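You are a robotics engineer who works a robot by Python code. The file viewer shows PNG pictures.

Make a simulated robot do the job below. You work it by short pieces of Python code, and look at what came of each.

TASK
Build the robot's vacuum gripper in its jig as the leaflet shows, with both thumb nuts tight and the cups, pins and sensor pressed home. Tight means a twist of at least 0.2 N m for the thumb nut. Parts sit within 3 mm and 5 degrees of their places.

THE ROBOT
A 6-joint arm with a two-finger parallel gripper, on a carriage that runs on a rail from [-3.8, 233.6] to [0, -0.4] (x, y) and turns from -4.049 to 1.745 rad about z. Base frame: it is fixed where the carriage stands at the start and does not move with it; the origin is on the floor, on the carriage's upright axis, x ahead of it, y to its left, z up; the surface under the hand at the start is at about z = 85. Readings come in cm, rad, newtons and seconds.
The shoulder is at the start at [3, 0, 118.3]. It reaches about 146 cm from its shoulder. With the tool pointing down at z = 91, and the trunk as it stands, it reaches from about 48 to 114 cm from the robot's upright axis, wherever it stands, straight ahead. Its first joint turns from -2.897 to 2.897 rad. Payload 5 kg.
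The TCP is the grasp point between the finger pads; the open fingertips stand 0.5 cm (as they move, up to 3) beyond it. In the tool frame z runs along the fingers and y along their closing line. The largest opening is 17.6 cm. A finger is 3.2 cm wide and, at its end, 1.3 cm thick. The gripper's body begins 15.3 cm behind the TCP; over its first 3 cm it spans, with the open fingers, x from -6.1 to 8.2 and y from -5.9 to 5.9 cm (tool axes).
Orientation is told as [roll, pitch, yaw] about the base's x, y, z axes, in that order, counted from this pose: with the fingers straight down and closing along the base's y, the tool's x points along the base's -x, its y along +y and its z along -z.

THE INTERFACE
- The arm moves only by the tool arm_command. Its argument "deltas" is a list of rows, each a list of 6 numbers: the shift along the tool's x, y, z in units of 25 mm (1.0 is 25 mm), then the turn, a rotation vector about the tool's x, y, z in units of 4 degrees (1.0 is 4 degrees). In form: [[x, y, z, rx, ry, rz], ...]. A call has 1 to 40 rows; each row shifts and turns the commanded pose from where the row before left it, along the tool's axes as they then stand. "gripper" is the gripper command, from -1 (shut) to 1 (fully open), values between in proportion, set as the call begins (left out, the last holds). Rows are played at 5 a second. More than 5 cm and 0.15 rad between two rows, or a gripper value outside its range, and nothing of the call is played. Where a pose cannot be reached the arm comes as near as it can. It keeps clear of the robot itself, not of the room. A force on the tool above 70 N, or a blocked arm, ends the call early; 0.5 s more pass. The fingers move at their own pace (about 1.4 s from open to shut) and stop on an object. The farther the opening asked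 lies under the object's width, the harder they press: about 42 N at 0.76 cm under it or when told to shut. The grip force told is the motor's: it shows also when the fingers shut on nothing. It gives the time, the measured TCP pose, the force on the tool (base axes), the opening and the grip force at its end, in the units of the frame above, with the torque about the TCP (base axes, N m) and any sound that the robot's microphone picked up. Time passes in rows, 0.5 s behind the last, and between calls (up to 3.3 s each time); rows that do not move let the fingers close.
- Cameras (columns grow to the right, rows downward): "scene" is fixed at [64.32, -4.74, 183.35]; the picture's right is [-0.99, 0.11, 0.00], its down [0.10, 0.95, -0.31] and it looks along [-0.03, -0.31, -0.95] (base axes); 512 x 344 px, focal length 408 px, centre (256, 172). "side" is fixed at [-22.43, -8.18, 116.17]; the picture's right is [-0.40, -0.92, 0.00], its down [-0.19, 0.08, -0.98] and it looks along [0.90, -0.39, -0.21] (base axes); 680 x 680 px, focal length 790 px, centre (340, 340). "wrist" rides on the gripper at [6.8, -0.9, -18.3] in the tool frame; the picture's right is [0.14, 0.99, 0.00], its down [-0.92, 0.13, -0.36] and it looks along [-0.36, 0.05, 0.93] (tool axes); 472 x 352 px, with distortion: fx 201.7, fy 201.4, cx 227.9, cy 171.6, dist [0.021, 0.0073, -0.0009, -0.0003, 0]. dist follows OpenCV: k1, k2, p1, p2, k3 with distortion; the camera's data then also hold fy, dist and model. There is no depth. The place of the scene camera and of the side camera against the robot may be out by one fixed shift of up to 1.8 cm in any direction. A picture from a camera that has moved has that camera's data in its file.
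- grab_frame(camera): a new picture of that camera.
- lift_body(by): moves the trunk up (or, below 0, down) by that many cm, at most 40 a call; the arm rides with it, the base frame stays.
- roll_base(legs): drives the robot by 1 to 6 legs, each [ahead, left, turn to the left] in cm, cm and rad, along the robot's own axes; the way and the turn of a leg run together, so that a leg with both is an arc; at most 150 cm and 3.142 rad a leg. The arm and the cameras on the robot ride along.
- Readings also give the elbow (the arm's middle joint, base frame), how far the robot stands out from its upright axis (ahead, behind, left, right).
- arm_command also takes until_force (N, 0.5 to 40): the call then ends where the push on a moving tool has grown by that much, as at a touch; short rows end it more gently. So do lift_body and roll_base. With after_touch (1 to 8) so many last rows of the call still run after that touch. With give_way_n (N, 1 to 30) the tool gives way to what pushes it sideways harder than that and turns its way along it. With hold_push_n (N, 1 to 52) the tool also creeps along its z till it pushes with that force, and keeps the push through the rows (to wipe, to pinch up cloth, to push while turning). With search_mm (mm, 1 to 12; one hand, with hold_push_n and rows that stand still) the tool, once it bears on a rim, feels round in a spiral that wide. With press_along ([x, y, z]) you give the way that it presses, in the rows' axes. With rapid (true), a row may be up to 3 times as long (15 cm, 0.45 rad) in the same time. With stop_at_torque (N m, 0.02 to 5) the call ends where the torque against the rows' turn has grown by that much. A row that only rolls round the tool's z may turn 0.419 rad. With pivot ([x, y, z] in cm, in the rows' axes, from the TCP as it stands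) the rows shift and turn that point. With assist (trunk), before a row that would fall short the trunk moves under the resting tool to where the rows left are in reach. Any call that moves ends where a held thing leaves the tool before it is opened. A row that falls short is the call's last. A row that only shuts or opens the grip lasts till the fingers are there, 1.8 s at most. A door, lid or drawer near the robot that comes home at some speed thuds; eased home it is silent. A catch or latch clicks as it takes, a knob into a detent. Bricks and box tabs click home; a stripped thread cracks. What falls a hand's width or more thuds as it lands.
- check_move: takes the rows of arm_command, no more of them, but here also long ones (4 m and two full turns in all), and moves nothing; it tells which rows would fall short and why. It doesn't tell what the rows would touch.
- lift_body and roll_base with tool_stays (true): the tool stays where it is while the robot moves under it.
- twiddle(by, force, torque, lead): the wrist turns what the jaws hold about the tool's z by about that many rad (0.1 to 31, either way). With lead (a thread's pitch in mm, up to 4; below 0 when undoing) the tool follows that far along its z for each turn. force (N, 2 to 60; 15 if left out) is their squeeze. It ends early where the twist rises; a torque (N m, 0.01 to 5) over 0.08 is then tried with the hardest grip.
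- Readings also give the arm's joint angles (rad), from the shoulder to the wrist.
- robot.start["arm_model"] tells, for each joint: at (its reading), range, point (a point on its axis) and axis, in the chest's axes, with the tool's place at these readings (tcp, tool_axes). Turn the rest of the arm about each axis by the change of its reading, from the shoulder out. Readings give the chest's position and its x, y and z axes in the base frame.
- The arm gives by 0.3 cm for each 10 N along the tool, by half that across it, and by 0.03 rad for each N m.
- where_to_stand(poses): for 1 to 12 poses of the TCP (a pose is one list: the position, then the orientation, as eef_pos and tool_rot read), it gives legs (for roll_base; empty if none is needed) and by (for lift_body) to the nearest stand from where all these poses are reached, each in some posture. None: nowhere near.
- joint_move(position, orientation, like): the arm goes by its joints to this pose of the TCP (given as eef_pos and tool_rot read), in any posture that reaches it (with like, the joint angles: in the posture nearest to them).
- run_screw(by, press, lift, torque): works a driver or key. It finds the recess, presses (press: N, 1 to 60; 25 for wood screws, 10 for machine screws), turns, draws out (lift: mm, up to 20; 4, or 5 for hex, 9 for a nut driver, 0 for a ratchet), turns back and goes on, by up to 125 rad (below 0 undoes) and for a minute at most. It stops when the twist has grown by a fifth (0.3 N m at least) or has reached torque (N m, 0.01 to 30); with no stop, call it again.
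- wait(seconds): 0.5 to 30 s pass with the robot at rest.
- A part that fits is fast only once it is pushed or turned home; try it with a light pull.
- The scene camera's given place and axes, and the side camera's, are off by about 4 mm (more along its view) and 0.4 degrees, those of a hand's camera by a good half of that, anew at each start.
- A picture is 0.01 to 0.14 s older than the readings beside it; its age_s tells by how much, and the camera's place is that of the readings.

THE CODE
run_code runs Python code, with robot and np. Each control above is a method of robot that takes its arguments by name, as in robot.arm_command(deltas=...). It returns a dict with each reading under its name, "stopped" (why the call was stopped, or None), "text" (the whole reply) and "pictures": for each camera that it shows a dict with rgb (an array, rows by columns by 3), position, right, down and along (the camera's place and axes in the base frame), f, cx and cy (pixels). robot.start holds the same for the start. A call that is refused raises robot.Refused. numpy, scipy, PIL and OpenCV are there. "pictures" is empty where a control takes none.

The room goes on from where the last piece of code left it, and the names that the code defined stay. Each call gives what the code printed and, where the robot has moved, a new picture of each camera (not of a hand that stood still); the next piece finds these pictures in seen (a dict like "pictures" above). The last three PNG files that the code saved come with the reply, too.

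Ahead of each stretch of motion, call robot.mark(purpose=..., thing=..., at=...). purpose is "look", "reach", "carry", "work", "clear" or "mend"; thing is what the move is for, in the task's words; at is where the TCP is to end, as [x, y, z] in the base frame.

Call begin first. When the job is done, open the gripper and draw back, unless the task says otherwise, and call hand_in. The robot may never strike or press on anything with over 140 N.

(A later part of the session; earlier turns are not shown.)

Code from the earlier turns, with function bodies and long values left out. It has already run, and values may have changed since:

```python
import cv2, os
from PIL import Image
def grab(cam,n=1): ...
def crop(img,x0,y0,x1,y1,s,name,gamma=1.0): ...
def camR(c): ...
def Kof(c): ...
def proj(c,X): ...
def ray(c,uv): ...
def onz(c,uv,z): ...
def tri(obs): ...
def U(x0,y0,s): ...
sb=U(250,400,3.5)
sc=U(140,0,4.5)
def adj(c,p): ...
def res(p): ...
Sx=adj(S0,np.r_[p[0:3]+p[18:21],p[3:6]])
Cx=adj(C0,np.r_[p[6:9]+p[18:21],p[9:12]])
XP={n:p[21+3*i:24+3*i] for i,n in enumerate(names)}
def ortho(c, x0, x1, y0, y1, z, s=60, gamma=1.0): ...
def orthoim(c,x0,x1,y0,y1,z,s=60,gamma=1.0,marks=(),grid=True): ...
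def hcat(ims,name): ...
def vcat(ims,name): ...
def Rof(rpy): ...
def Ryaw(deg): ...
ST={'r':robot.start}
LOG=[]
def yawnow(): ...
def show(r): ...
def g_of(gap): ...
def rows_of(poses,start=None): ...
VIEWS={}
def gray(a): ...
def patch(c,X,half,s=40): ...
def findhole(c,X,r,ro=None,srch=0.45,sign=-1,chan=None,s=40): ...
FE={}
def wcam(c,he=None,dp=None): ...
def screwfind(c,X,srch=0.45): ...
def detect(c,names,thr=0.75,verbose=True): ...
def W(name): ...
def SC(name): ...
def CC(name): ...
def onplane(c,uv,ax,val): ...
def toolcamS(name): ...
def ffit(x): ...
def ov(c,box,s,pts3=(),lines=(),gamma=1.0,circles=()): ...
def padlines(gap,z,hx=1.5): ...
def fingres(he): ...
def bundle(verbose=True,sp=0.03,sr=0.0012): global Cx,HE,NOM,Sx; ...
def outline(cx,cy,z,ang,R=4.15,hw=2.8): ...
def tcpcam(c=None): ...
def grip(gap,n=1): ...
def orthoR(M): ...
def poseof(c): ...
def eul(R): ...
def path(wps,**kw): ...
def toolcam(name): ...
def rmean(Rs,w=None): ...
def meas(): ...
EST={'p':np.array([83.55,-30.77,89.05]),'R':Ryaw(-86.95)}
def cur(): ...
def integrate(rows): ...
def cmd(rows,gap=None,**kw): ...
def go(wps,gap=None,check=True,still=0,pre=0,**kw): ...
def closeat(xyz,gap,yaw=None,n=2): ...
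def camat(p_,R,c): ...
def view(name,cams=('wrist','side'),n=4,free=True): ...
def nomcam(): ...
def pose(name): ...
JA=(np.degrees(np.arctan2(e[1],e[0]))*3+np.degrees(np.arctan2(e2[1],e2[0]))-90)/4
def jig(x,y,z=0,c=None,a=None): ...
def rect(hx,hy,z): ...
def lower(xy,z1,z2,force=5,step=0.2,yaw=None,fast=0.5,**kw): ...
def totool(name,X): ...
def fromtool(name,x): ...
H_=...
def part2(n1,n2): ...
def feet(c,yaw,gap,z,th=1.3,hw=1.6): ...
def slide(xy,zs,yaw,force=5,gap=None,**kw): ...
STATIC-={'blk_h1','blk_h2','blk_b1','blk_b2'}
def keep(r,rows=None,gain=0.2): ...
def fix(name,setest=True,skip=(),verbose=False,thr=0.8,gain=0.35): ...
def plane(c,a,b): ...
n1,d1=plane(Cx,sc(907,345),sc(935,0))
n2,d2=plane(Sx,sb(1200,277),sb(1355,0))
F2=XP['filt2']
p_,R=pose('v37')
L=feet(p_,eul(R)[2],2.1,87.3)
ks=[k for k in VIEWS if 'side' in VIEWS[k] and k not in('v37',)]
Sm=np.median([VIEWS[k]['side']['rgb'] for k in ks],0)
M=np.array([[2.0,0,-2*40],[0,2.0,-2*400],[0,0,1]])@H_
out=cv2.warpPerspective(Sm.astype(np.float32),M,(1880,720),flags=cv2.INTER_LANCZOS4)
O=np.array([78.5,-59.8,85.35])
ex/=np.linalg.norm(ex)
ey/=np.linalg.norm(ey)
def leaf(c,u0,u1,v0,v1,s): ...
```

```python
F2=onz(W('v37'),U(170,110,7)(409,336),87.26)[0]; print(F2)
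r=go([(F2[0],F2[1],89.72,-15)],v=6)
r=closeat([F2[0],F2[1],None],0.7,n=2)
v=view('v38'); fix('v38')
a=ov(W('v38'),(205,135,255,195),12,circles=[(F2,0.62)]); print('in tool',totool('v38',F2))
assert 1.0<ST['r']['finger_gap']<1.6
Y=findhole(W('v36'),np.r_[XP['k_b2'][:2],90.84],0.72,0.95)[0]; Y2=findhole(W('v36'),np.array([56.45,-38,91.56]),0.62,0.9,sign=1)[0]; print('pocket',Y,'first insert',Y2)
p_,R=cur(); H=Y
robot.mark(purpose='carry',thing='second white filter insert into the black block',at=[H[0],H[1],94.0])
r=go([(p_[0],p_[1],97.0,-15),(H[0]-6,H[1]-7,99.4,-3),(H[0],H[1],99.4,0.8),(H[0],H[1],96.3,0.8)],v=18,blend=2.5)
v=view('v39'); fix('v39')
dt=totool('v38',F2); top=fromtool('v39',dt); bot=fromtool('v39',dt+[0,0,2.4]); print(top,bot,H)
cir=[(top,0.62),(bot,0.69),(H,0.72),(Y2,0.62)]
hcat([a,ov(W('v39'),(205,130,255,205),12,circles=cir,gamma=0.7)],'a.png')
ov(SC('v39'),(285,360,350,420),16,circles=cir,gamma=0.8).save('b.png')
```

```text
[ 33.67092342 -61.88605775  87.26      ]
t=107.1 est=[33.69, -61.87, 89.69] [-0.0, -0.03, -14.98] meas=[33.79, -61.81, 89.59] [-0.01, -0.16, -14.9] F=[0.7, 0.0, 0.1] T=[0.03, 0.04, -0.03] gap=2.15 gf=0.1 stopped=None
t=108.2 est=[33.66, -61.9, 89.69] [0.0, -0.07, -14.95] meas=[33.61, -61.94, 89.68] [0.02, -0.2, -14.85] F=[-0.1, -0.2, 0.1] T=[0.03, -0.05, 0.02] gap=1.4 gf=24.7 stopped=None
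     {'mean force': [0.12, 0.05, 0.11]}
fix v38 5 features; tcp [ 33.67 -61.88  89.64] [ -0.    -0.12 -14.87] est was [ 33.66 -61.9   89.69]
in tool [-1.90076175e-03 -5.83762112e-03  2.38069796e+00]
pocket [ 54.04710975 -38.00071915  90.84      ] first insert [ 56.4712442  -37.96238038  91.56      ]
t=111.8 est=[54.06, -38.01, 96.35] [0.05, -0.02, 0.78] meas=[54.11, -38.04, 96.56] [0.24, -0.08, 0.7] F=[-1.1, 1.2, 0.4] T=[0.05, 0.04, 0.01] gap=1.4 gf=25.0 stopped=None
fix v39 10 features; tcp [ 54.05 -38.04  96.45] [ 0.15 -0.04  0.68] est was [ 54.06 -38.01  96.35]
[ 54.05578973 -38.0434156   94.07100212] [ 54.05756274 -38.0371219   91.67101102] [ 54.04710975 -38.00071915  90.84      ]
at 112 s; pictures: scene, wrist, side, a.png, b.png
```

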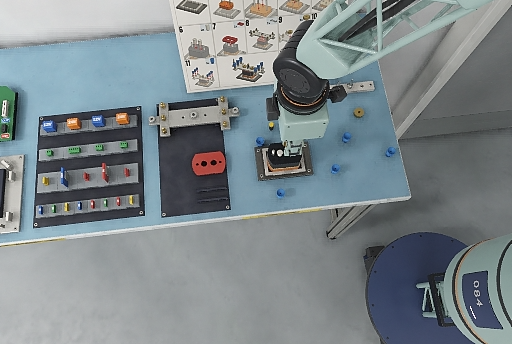

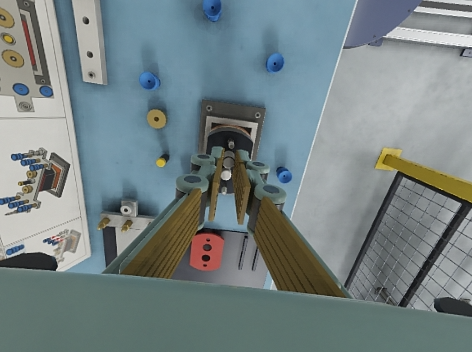

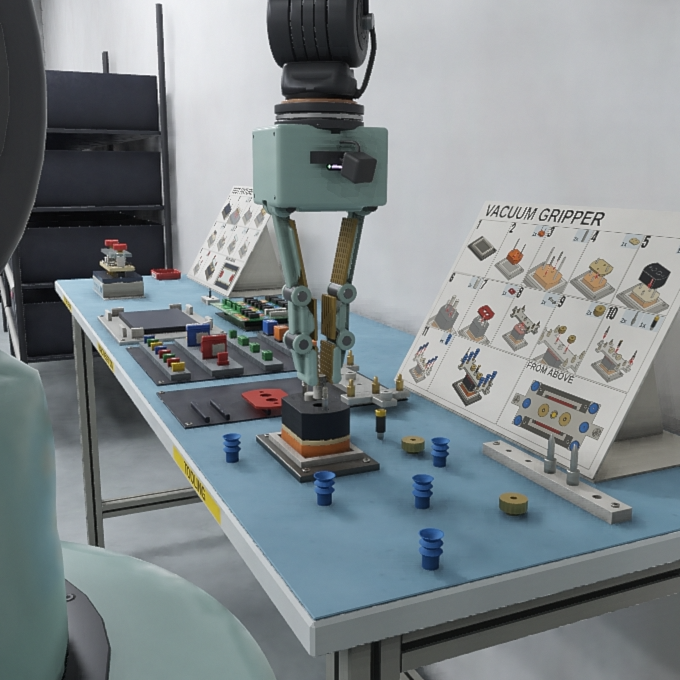

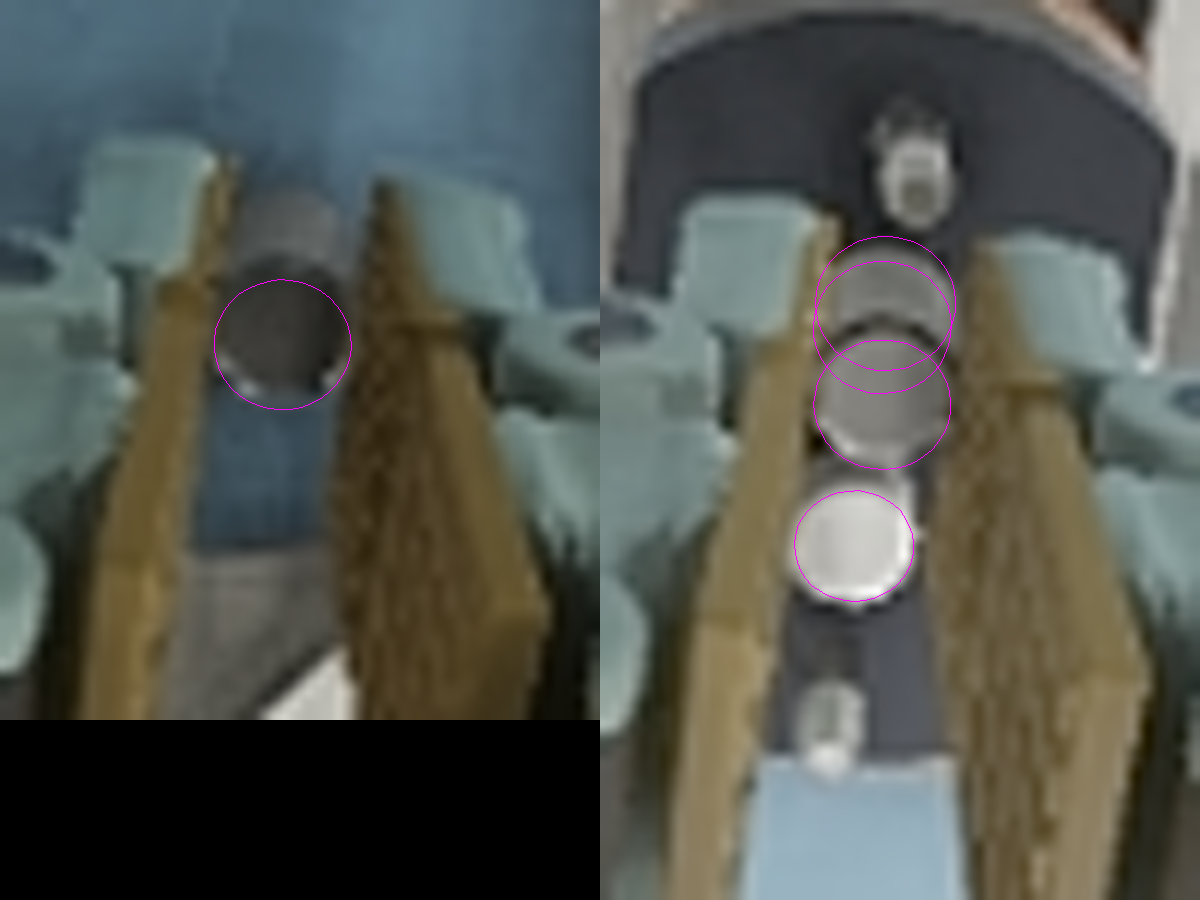

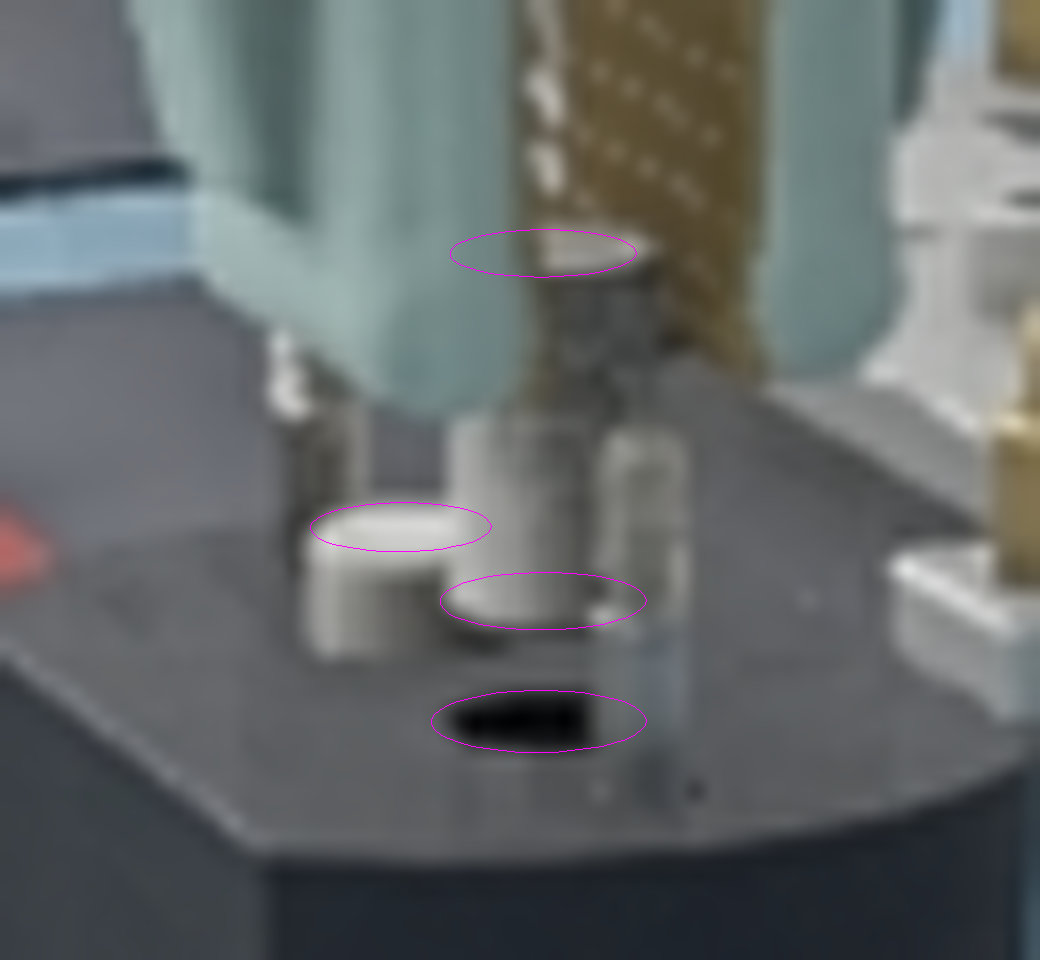

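```python
r=slide([54.125,-37.995],[(95.9,0.25),(95.1,0.14),(94.3,0.3),(93.6,0.15)],0.8,force=8)
v=view('v40',free=False); fix('v40',setest=False)
top=fromtool('v40',dt); print('filter top',top)
hcat([ov(W('v40'),(205,130,255,205),12,circles=[(top,0.62)],gamma=0.7),ov(SC('v40'),(285,360,350,420),14,circles=[(top,0.62)],gamma=0.8)],'a.png')
```

```text
t=115.4 est=[54.12, -37.99, 93.82] [0.0, 0.0, 0.8] meas=[54.21, -38.12, 93.82] [0.16, -0.01, 0.71] F=[0.3, 0.3, 0.2] T=[0.04, -0.04, -0.04] gap=1.4 gf=25.2 stopped=stopped in row 15: the force on the tool changed by as much as was ask
fix v40 10 features; tcp [ 54.18 -38.06  93.87] [ 0.2  -0.02  0.69] est was [ 54.12 -37.99  93.82]
filter top [ 54.18397225 -38.06106414  91.48894991]
at 115 s; pictures: scene, wrist, side, a.png
```

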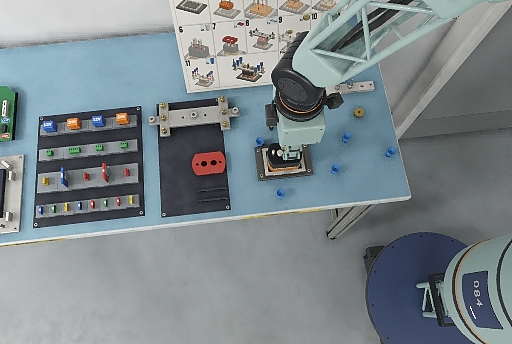

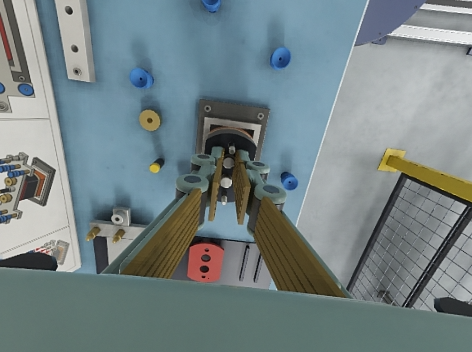

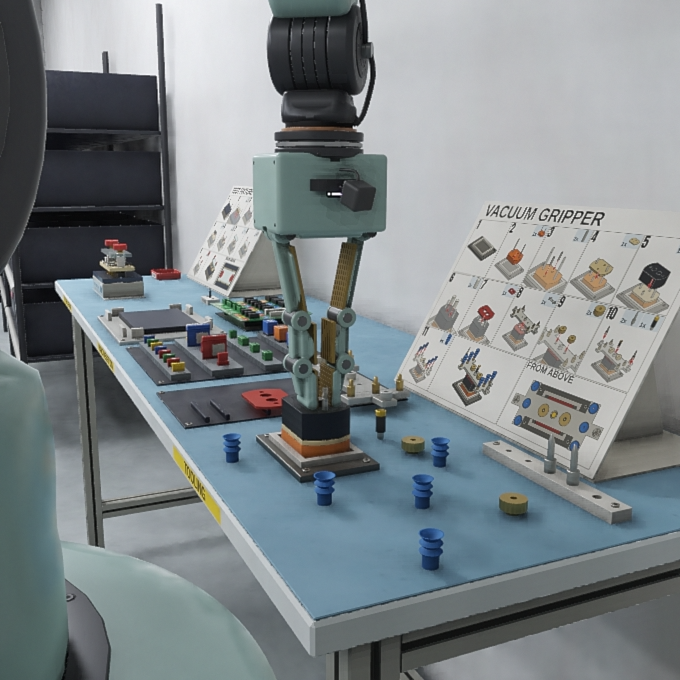

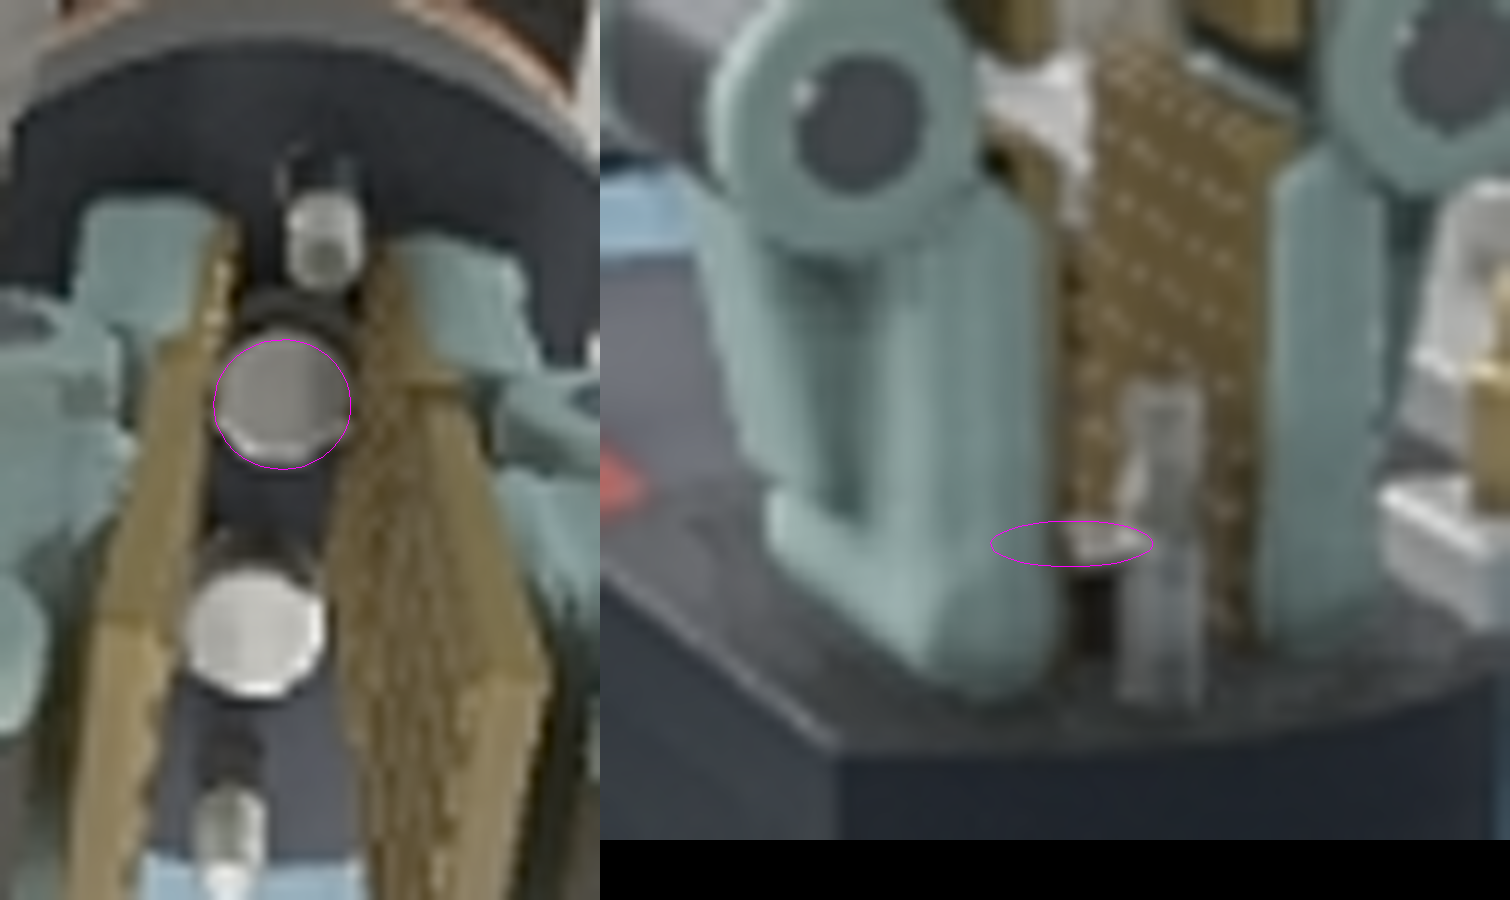

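```python
EST['p']=(pose('v40')[0]+EST['p'])/2
p_,R=cur()
robot.mark(purpose='clear',thing='second white filter insert',at=[p_[0],p_[1],97.2])
r=go([(p_[0],p_[1],97.2,0.8)],gap=2.15,pre=1,v=14)
v=view('v41'); fix('v41')
hcat([ov(W('v41'),(195,110,265,205),9,gamma=0.7),ov(SC('v41'),(285,360,350,420),14,gamma=0.8)],'a.png')
rc,ra,rl=part2('red_h2','red_h1'); print(rc,ra,rl,part2('red_b2','red_b1'))
robot.mark(purpose='reach',thing='red plate',at=[rc[0],rc[1],88.9])
r=go([(rc[0],rc[1],97.2,ra),(rc[0],rc[1],90.3,ra)],gap=6.5,v=18,blend=3.5)
v=view('v42',('wrist','side')); fix('v42',verbose=True)
rc,ra,rl=part2('red_h2','red_h1'); print(rc,ra,rl,part2('red_b2','red_b1'))
p_,R=pose('v42')
L=feet(p_,eul(R)[2],6.5,rc[2])+[outline(rc[0],rc[1],rc[2],ra,4.22,2.85)]
hcat([ov(W('v42'),(160,100,300,220),6,lines=L),ov(SC('v42'),(220,350,330,430),8,lines=L)],'b.png')
```

```text
t=117.1 est=[54.12, -38.04, 97.21] [0.03, -0.01, 0.77] meas=[54.01, -38.1, 97.26] [0.14, -0.05, 0.67] F=[0.1, -0.4, -0.7] T=[0.01, 0.04, -0.01] gap=2.16 gf=0.1 stopped=None
fix v41 10 features; tcp [ 54.06 -38.07  97.22] [ 0.11 -0.06  0.68] est was [ 54.12 -38.04  97.21]
[ 73.99854354 -38.95052988  86.25800289] 0.8340625278492517 5.76838421472458 (array([ 73.98138265, -38.94371385,  86.21904374]), np.float64(0.7887740810488167), np.float64(2.391774659874322))
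t=119.6 est=[74.05, -38.97, 90.31] [0.05, -0.0, 0.8] meas=[74.27, -39.02, 90.33] [0.23, -0.01, 0.67] F=[0.9, -0.3, 0.2] T=[0.03, 0.0, 0.0] gap=6.51 gf=0.1 stopped=None
rms 0.54 fing 0.98 HE [-0.1269 -0.11   -0.072   0.0016  0.0004 -0.0012] +- [0.021  0.0203 0.0411 0.0006 0.0006 0.0007]
DP {'v41': [-0.0126, -0.0036, -0.0179, 0.0005, -0.0004, -0.0008], 'v42': [-0.0532, -0.0476, -0.0437, 0.0005, 0.0, -0.001]}
fix v42 11 features; tcp [ 74.11 -39.04  90.27] [ 0.17 -0.    0.68] est was [ 74.05 -38.97  90.31]
[ 74.00110773 -38.94633837  86.26281255] 0.858104428255622 5.7733916203194395 (array([ 73.98414231, -38.94067417,  86.22285891]), np.float64(0.8254945314222807), np.float64(2.3945109308315016))
at 120 s; pictures: scene, wrist, side, a.png, b.png
```

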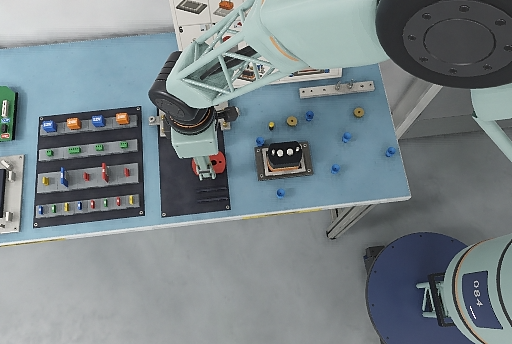

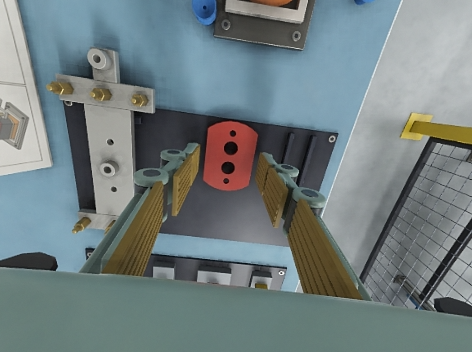

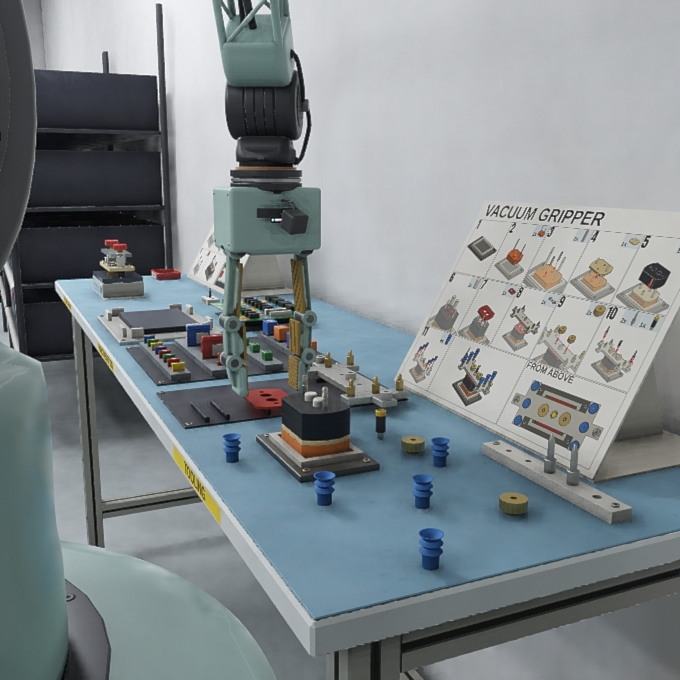

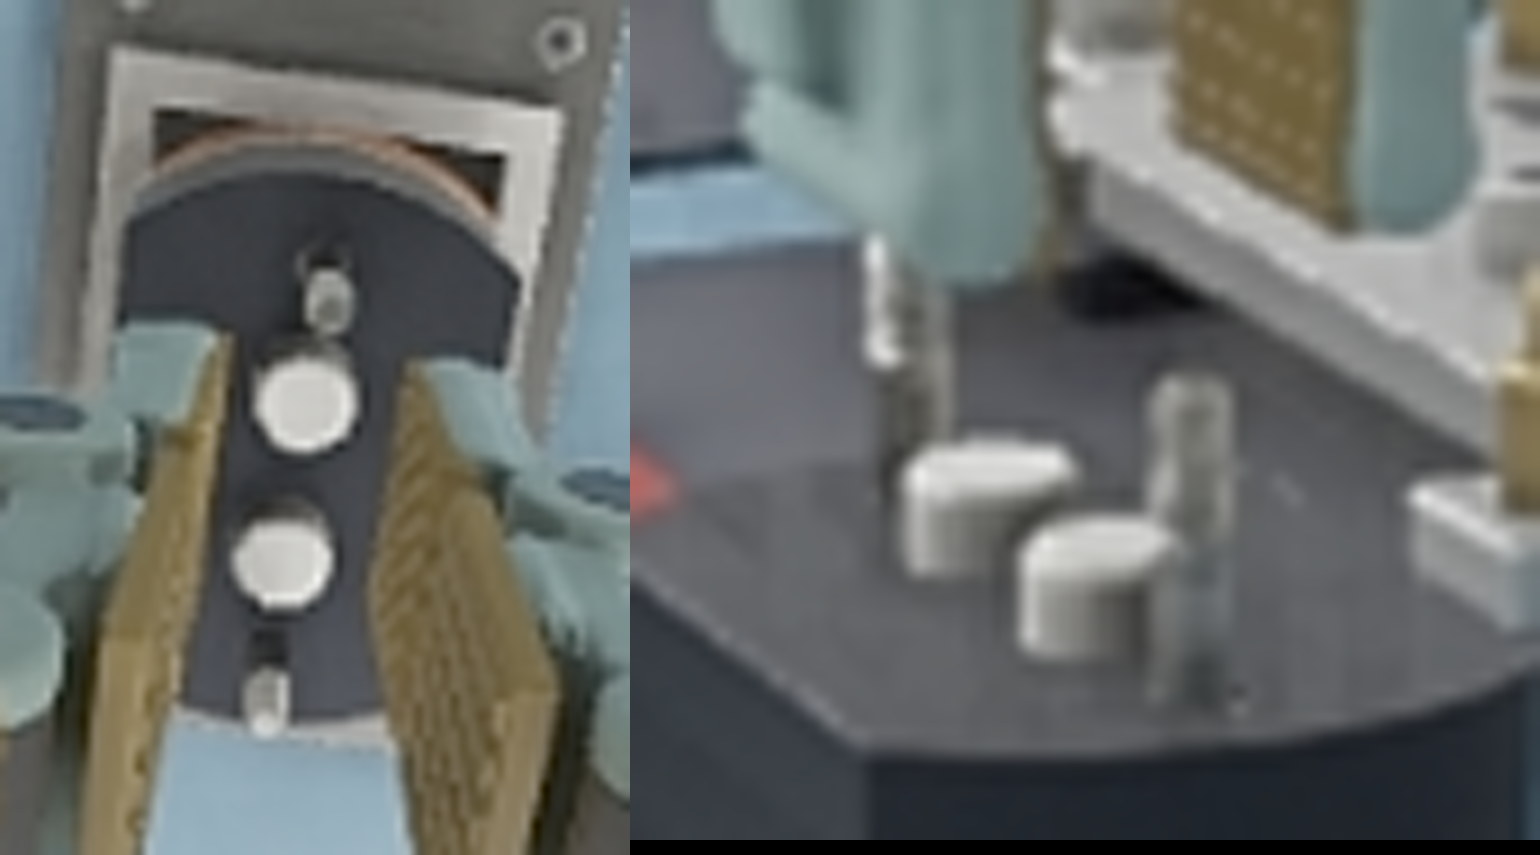

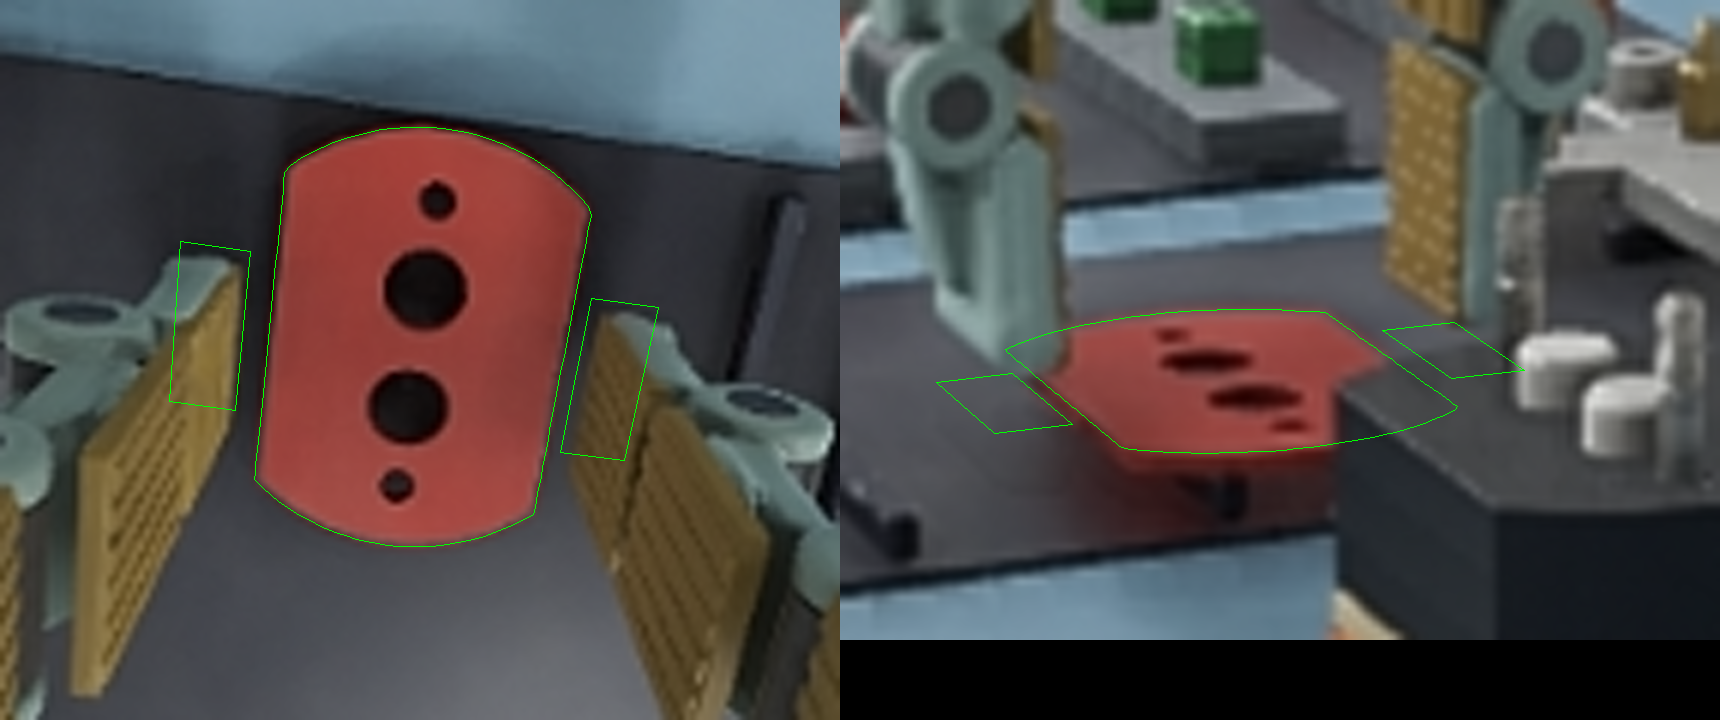

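```python
fa=findhole(W('v41'),np.array([56.5,-38,91.54]),0.62,0.9,sign=1)[0]; fb=findhole(W('v41'),np.array([54.1,-38,91.54]),0.62,0.9,sign=1)[0]; print(fa,fb)
BC=(fa+fb)/2; print(BC)
r=go([(rc[0],rc[1],88.9,ra)],v=6)
r=closeat([rc[0],rc[1],None],4.9,n=2)
v=view('v43'); RN=('red_h1','red_h2','red_b1','red_b2'); STATIC-=set(RN)
fix('v43')
c=W('v43')
hr=[totool('v43',findhole(c,XP[n],*FE[n])[0]) for n in RN]; print(np.round(hr,2))
assert ST['r']['finger_gap']>5.3
off=np.mean(hr,0); p_,R=cur(); tgt=BC-Ryaw(JA)@off
robot.mark(purpose='carry',thing='red plate onto the studs',at=[tgt[0],tgt[1],93.8])
r=go([(p_[0],p_[1],98.2,ra),(tgt[0],tgt[1],98.2,JA),(tgt[0],tgt[1],96.8,JA)],v=17,blend=3.0,w=38)
v=view('v44'); fix('v44')
p_,R=pose('v44'); c=W('v44')
S1,S2=jig(2.885,0,93.25,BC),jig(-2.885,0,93.25,BC)
cir=[(S1,0.25),(S2,0.25)]
ctr=fromtool('v44',off); print(ctr)
L=[outline(BC[0],BC[1],90.84,JA,4.22,2.85),outline(ctr[0],ctr[1],ctr[2],eul(R)[2],4.22,2.85)]
ov(W('v44'),(170,100,290,210),8,circles=cir,lines=L,gamma=0.8).save('a.png')
ov(SC('v44'),(255,350,385,440),9,circles=cir+[(fromtool('v44',x),0.3) for x in hr[:2]],lines=L,gamma=0.8).save('b.png')
```

```text
[ 56.40134331 -37.95164567  91.54      ] [ 54.0385826 -38.0031848  91.54     ]
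[ 55.21996295 -37.97741523  91.54      ]
t=120.8 est=[74.0, -38.93, 88.9] [0.04, -0.01, 0.83] meas=[73.99, -38.88, 88.88] [0.19, -0.04, 0.69] F=[0.2, -0.1, -0.1] T=[0.01, 0.06, 0.0] gap=6.51 gf=0.0 stopped=None
t=121.9 est=[73.99, -38.94, 88.91] [0.06, -0.03, 0.79] meas=[73.94, -38.94, 88.98] [0.13, -0.11, 0.63] F=[0.0, 0.7, -1.9] T=[0.01, 0.03, -0.01] gap=5.6 gf=32.9 stopped=None
     {'mean force': [0.22, -0.48, -0.36]}
fix v43 7 features; tcp [ 73.87 -38.94  88.97] [ 0.14 -0.09  0.67] est was [ 73.99 -38.94  88.91]
[[-3.11  0.02  2.72]
 [ 2.77  0.01  2.7 ]
 [-1.35  0.02  2.76]
 [ 1.07  0.    2.73]]
t=124.8 est=[55.07, -37.97, 96.85] [0.02, -0.02, 0.81] meas=[55.08, -37.87, 97.05] [0.11, -0.11, 0.74] F=[-0.7, -0.1, -0.9] T=[-0.03, -0.02, -0.04] gap=5.6 gf=32.6 stopped=None
fix v44 7 features; tcp [ 55.06 -37.91  96.99] [ 0.09 -0.07  0.73] est was [ 55.07 -37.97  96.85]
[ 55.21570836 -37.88704257  94.26625427]
at 125 s; pictures: scene, wrist, side, a.png, b.png
```

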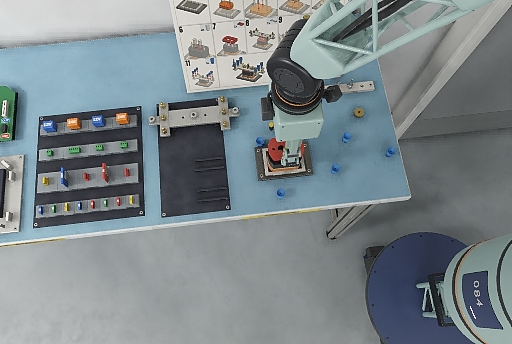

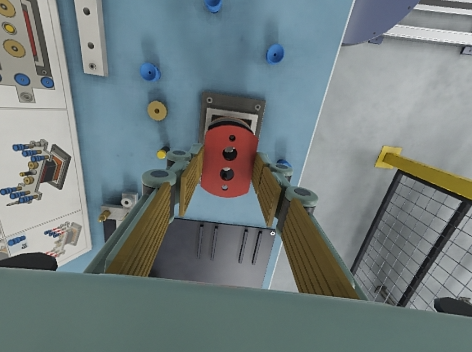

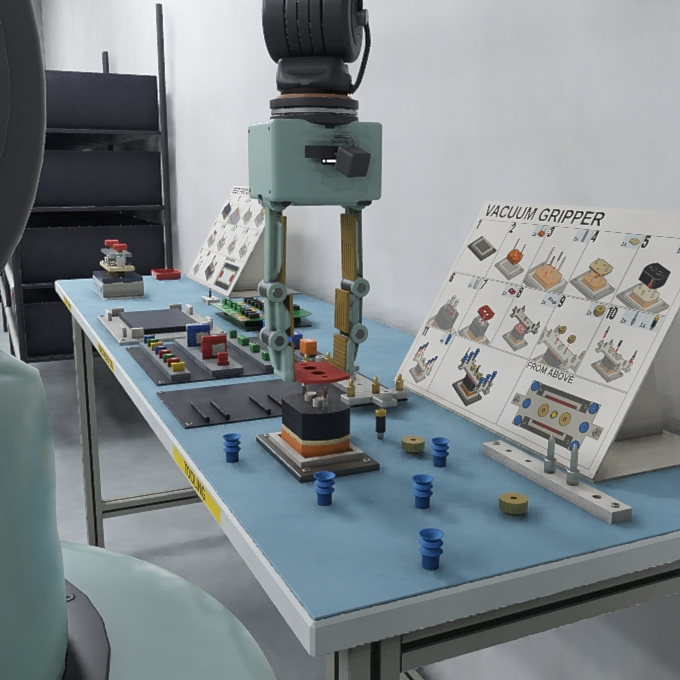

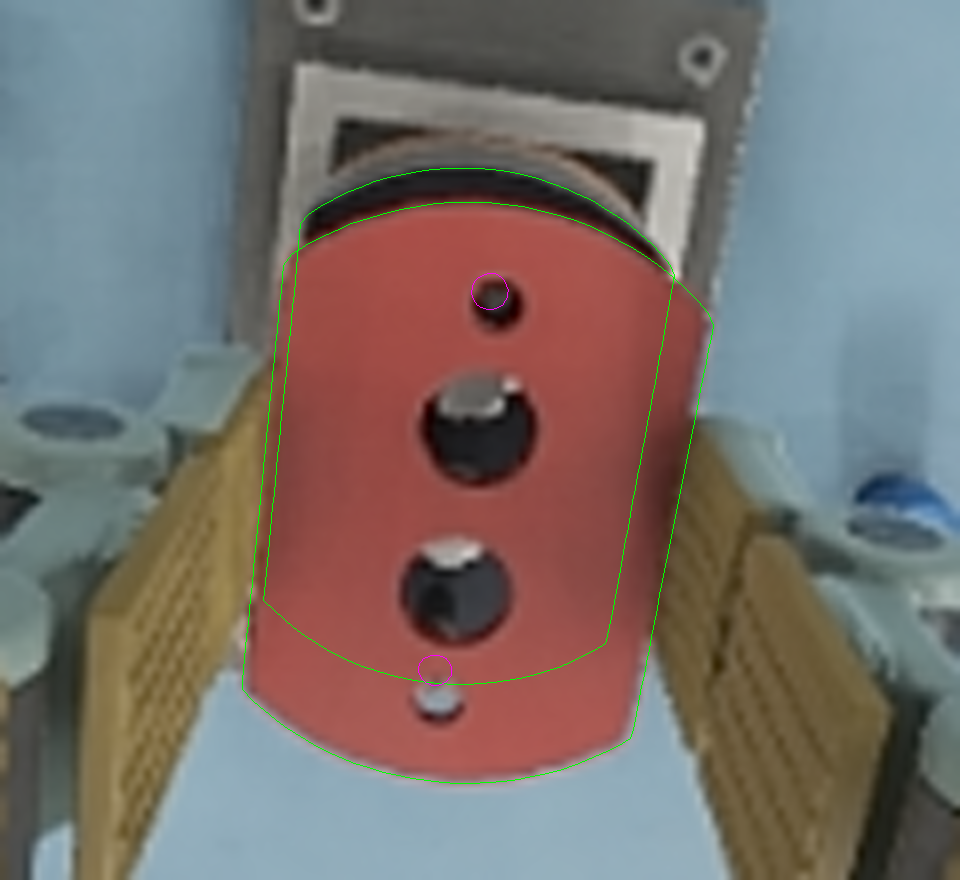

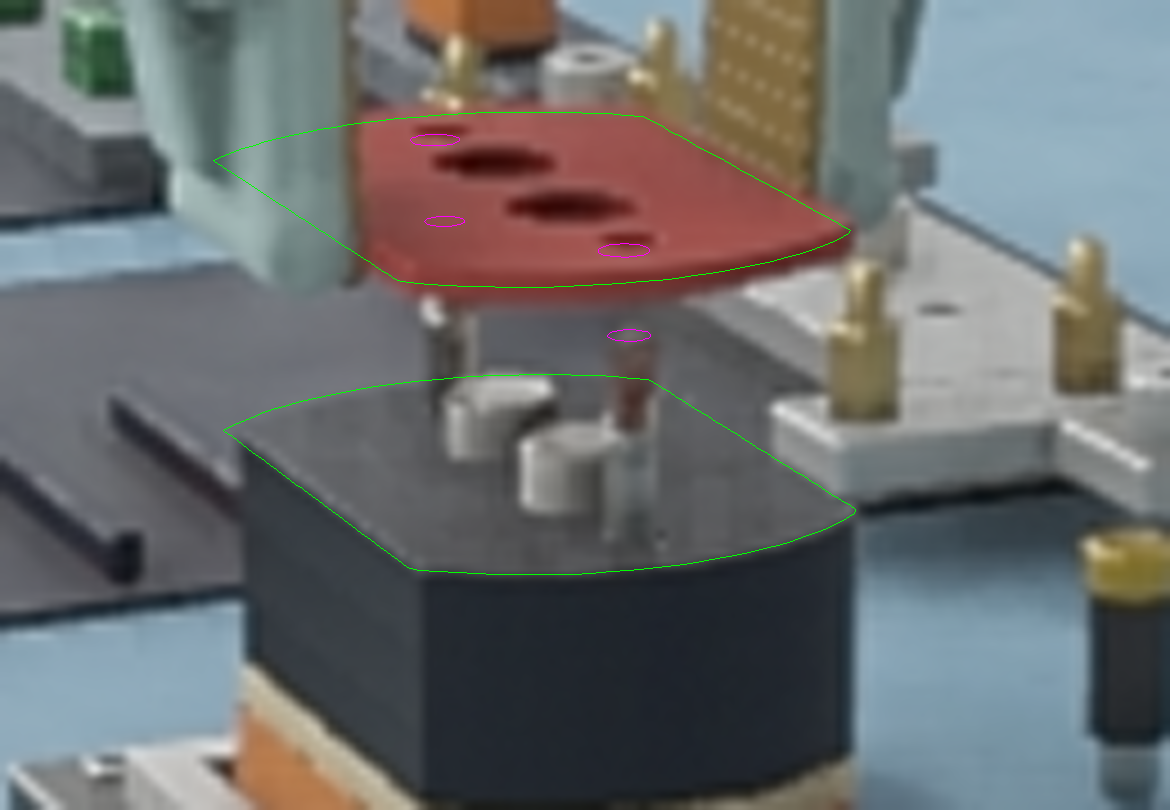

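```python
r=slide([55.11,-37.99],[(96.5,0.2),(95.8,0.14),(94.8,0.33),(93.5,0.16)],0.85,force=7)
v=view('v45',free=False); fix('v45',setest=False)
ctr=fromtool('v45',off); print(ctr)
hcat([ov(W('v45'),(170,100,290,210),6,gamma=0.8),ov(SC('v45'),(265,360,375,460),8,lines=[outline(BC[0],BC[1],91.13,JA,4.22,2.85)],gamma=0.8)],'a.png')
```

```text
t=126.9 est=[55.11, -37.99, 96.07] [0.0, 0.0, 0.85] meas=[55.2, -38.06, 96.07] [-0.28, 0.05, 1.19] F=[-1.0, -0.2, -0.1] T=[0.0, 0.0, -0.02] gap=5.6 gf=32.4 stopped=stopped in row 8: the force on the tool changed by as much as was aske
fix v45 7 features; tcp [ 55.14 -37.99  96.03] [-0.23  0.09  1.2 ] est was [ 55.11 -37.99  96.07]
[ 55.28772206 -37.98822402  93.30240971]
at 127 s; pictures: scene, wrist, side, a.png
```

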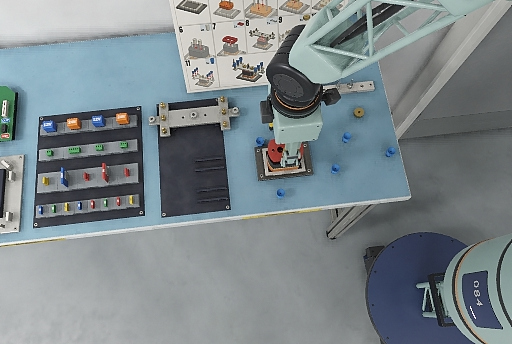

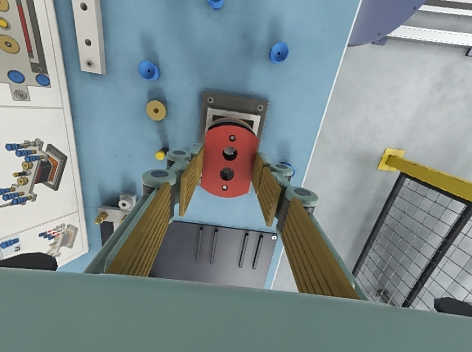

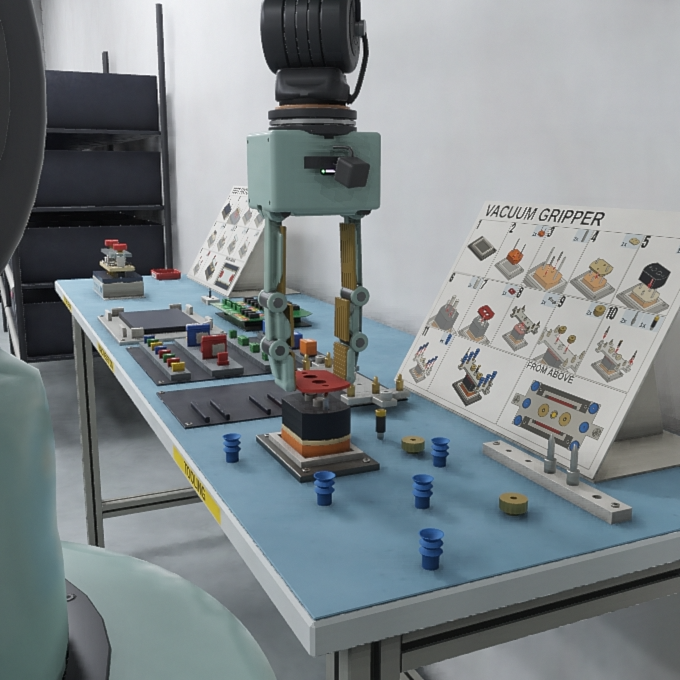

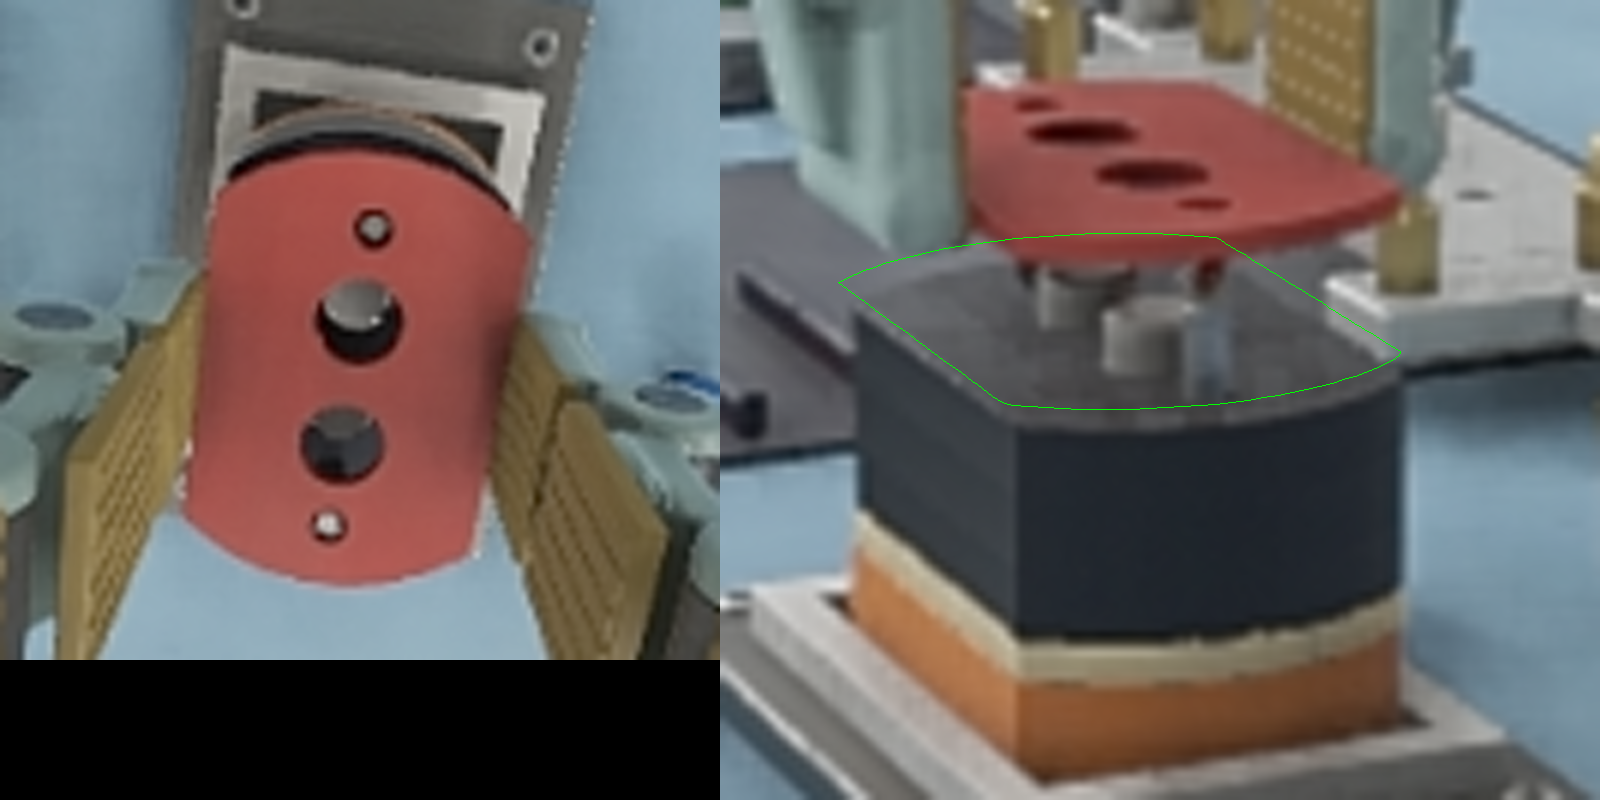

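```python
hcat([ov(W('v45'),(222,128,242,148),36,gamma=0.8),ov(W('v45'),(214,177,234,197),36,gamma=0.8)],'a.png')
ov(SC('v45'),(295,365,345,412),24,gamma=0.7).save('b.png')
print(LOG[-1]['text'])
```

```text
time: 126.9
eef_pos: [55.14, -38.13, 96.08]
tool_rot: [-0.005, 0.002, 0.021]
wrist_force: [-1.0, -0.2, -0.1]
ft_torque: [0.0, 0.0, -0.02]
finger_gap: 5.6
gripper_force: 32.4
joint angles: [0.628, 0.59, 0.0, 2.101, -0.012, 0.449, -0.639]
elbow: [35.25, -23.36, 169.59]
joints allow a turn about the tool's z of: [3.665, -2.269]
trunk travel left (down, up): [-15.0, 20.0]
robot x, y, heading: [0.35, -0.04, -0.006]
stands out: [62.3, 24.7, 256.8, 44.8]
chest position: [0.07, 0.03, 118.29]
chest axes: [[1.0, 0.0, 0.0], [0.0, 1.0, 0.0], [0.0, 0.0, 1.0]]
stopped in row 8: the force on the tool changed by as much as was asked; the commanded pose now lies on the row's line, as far along as the tool got
at 127 s; pictures: a.png, b.png
```

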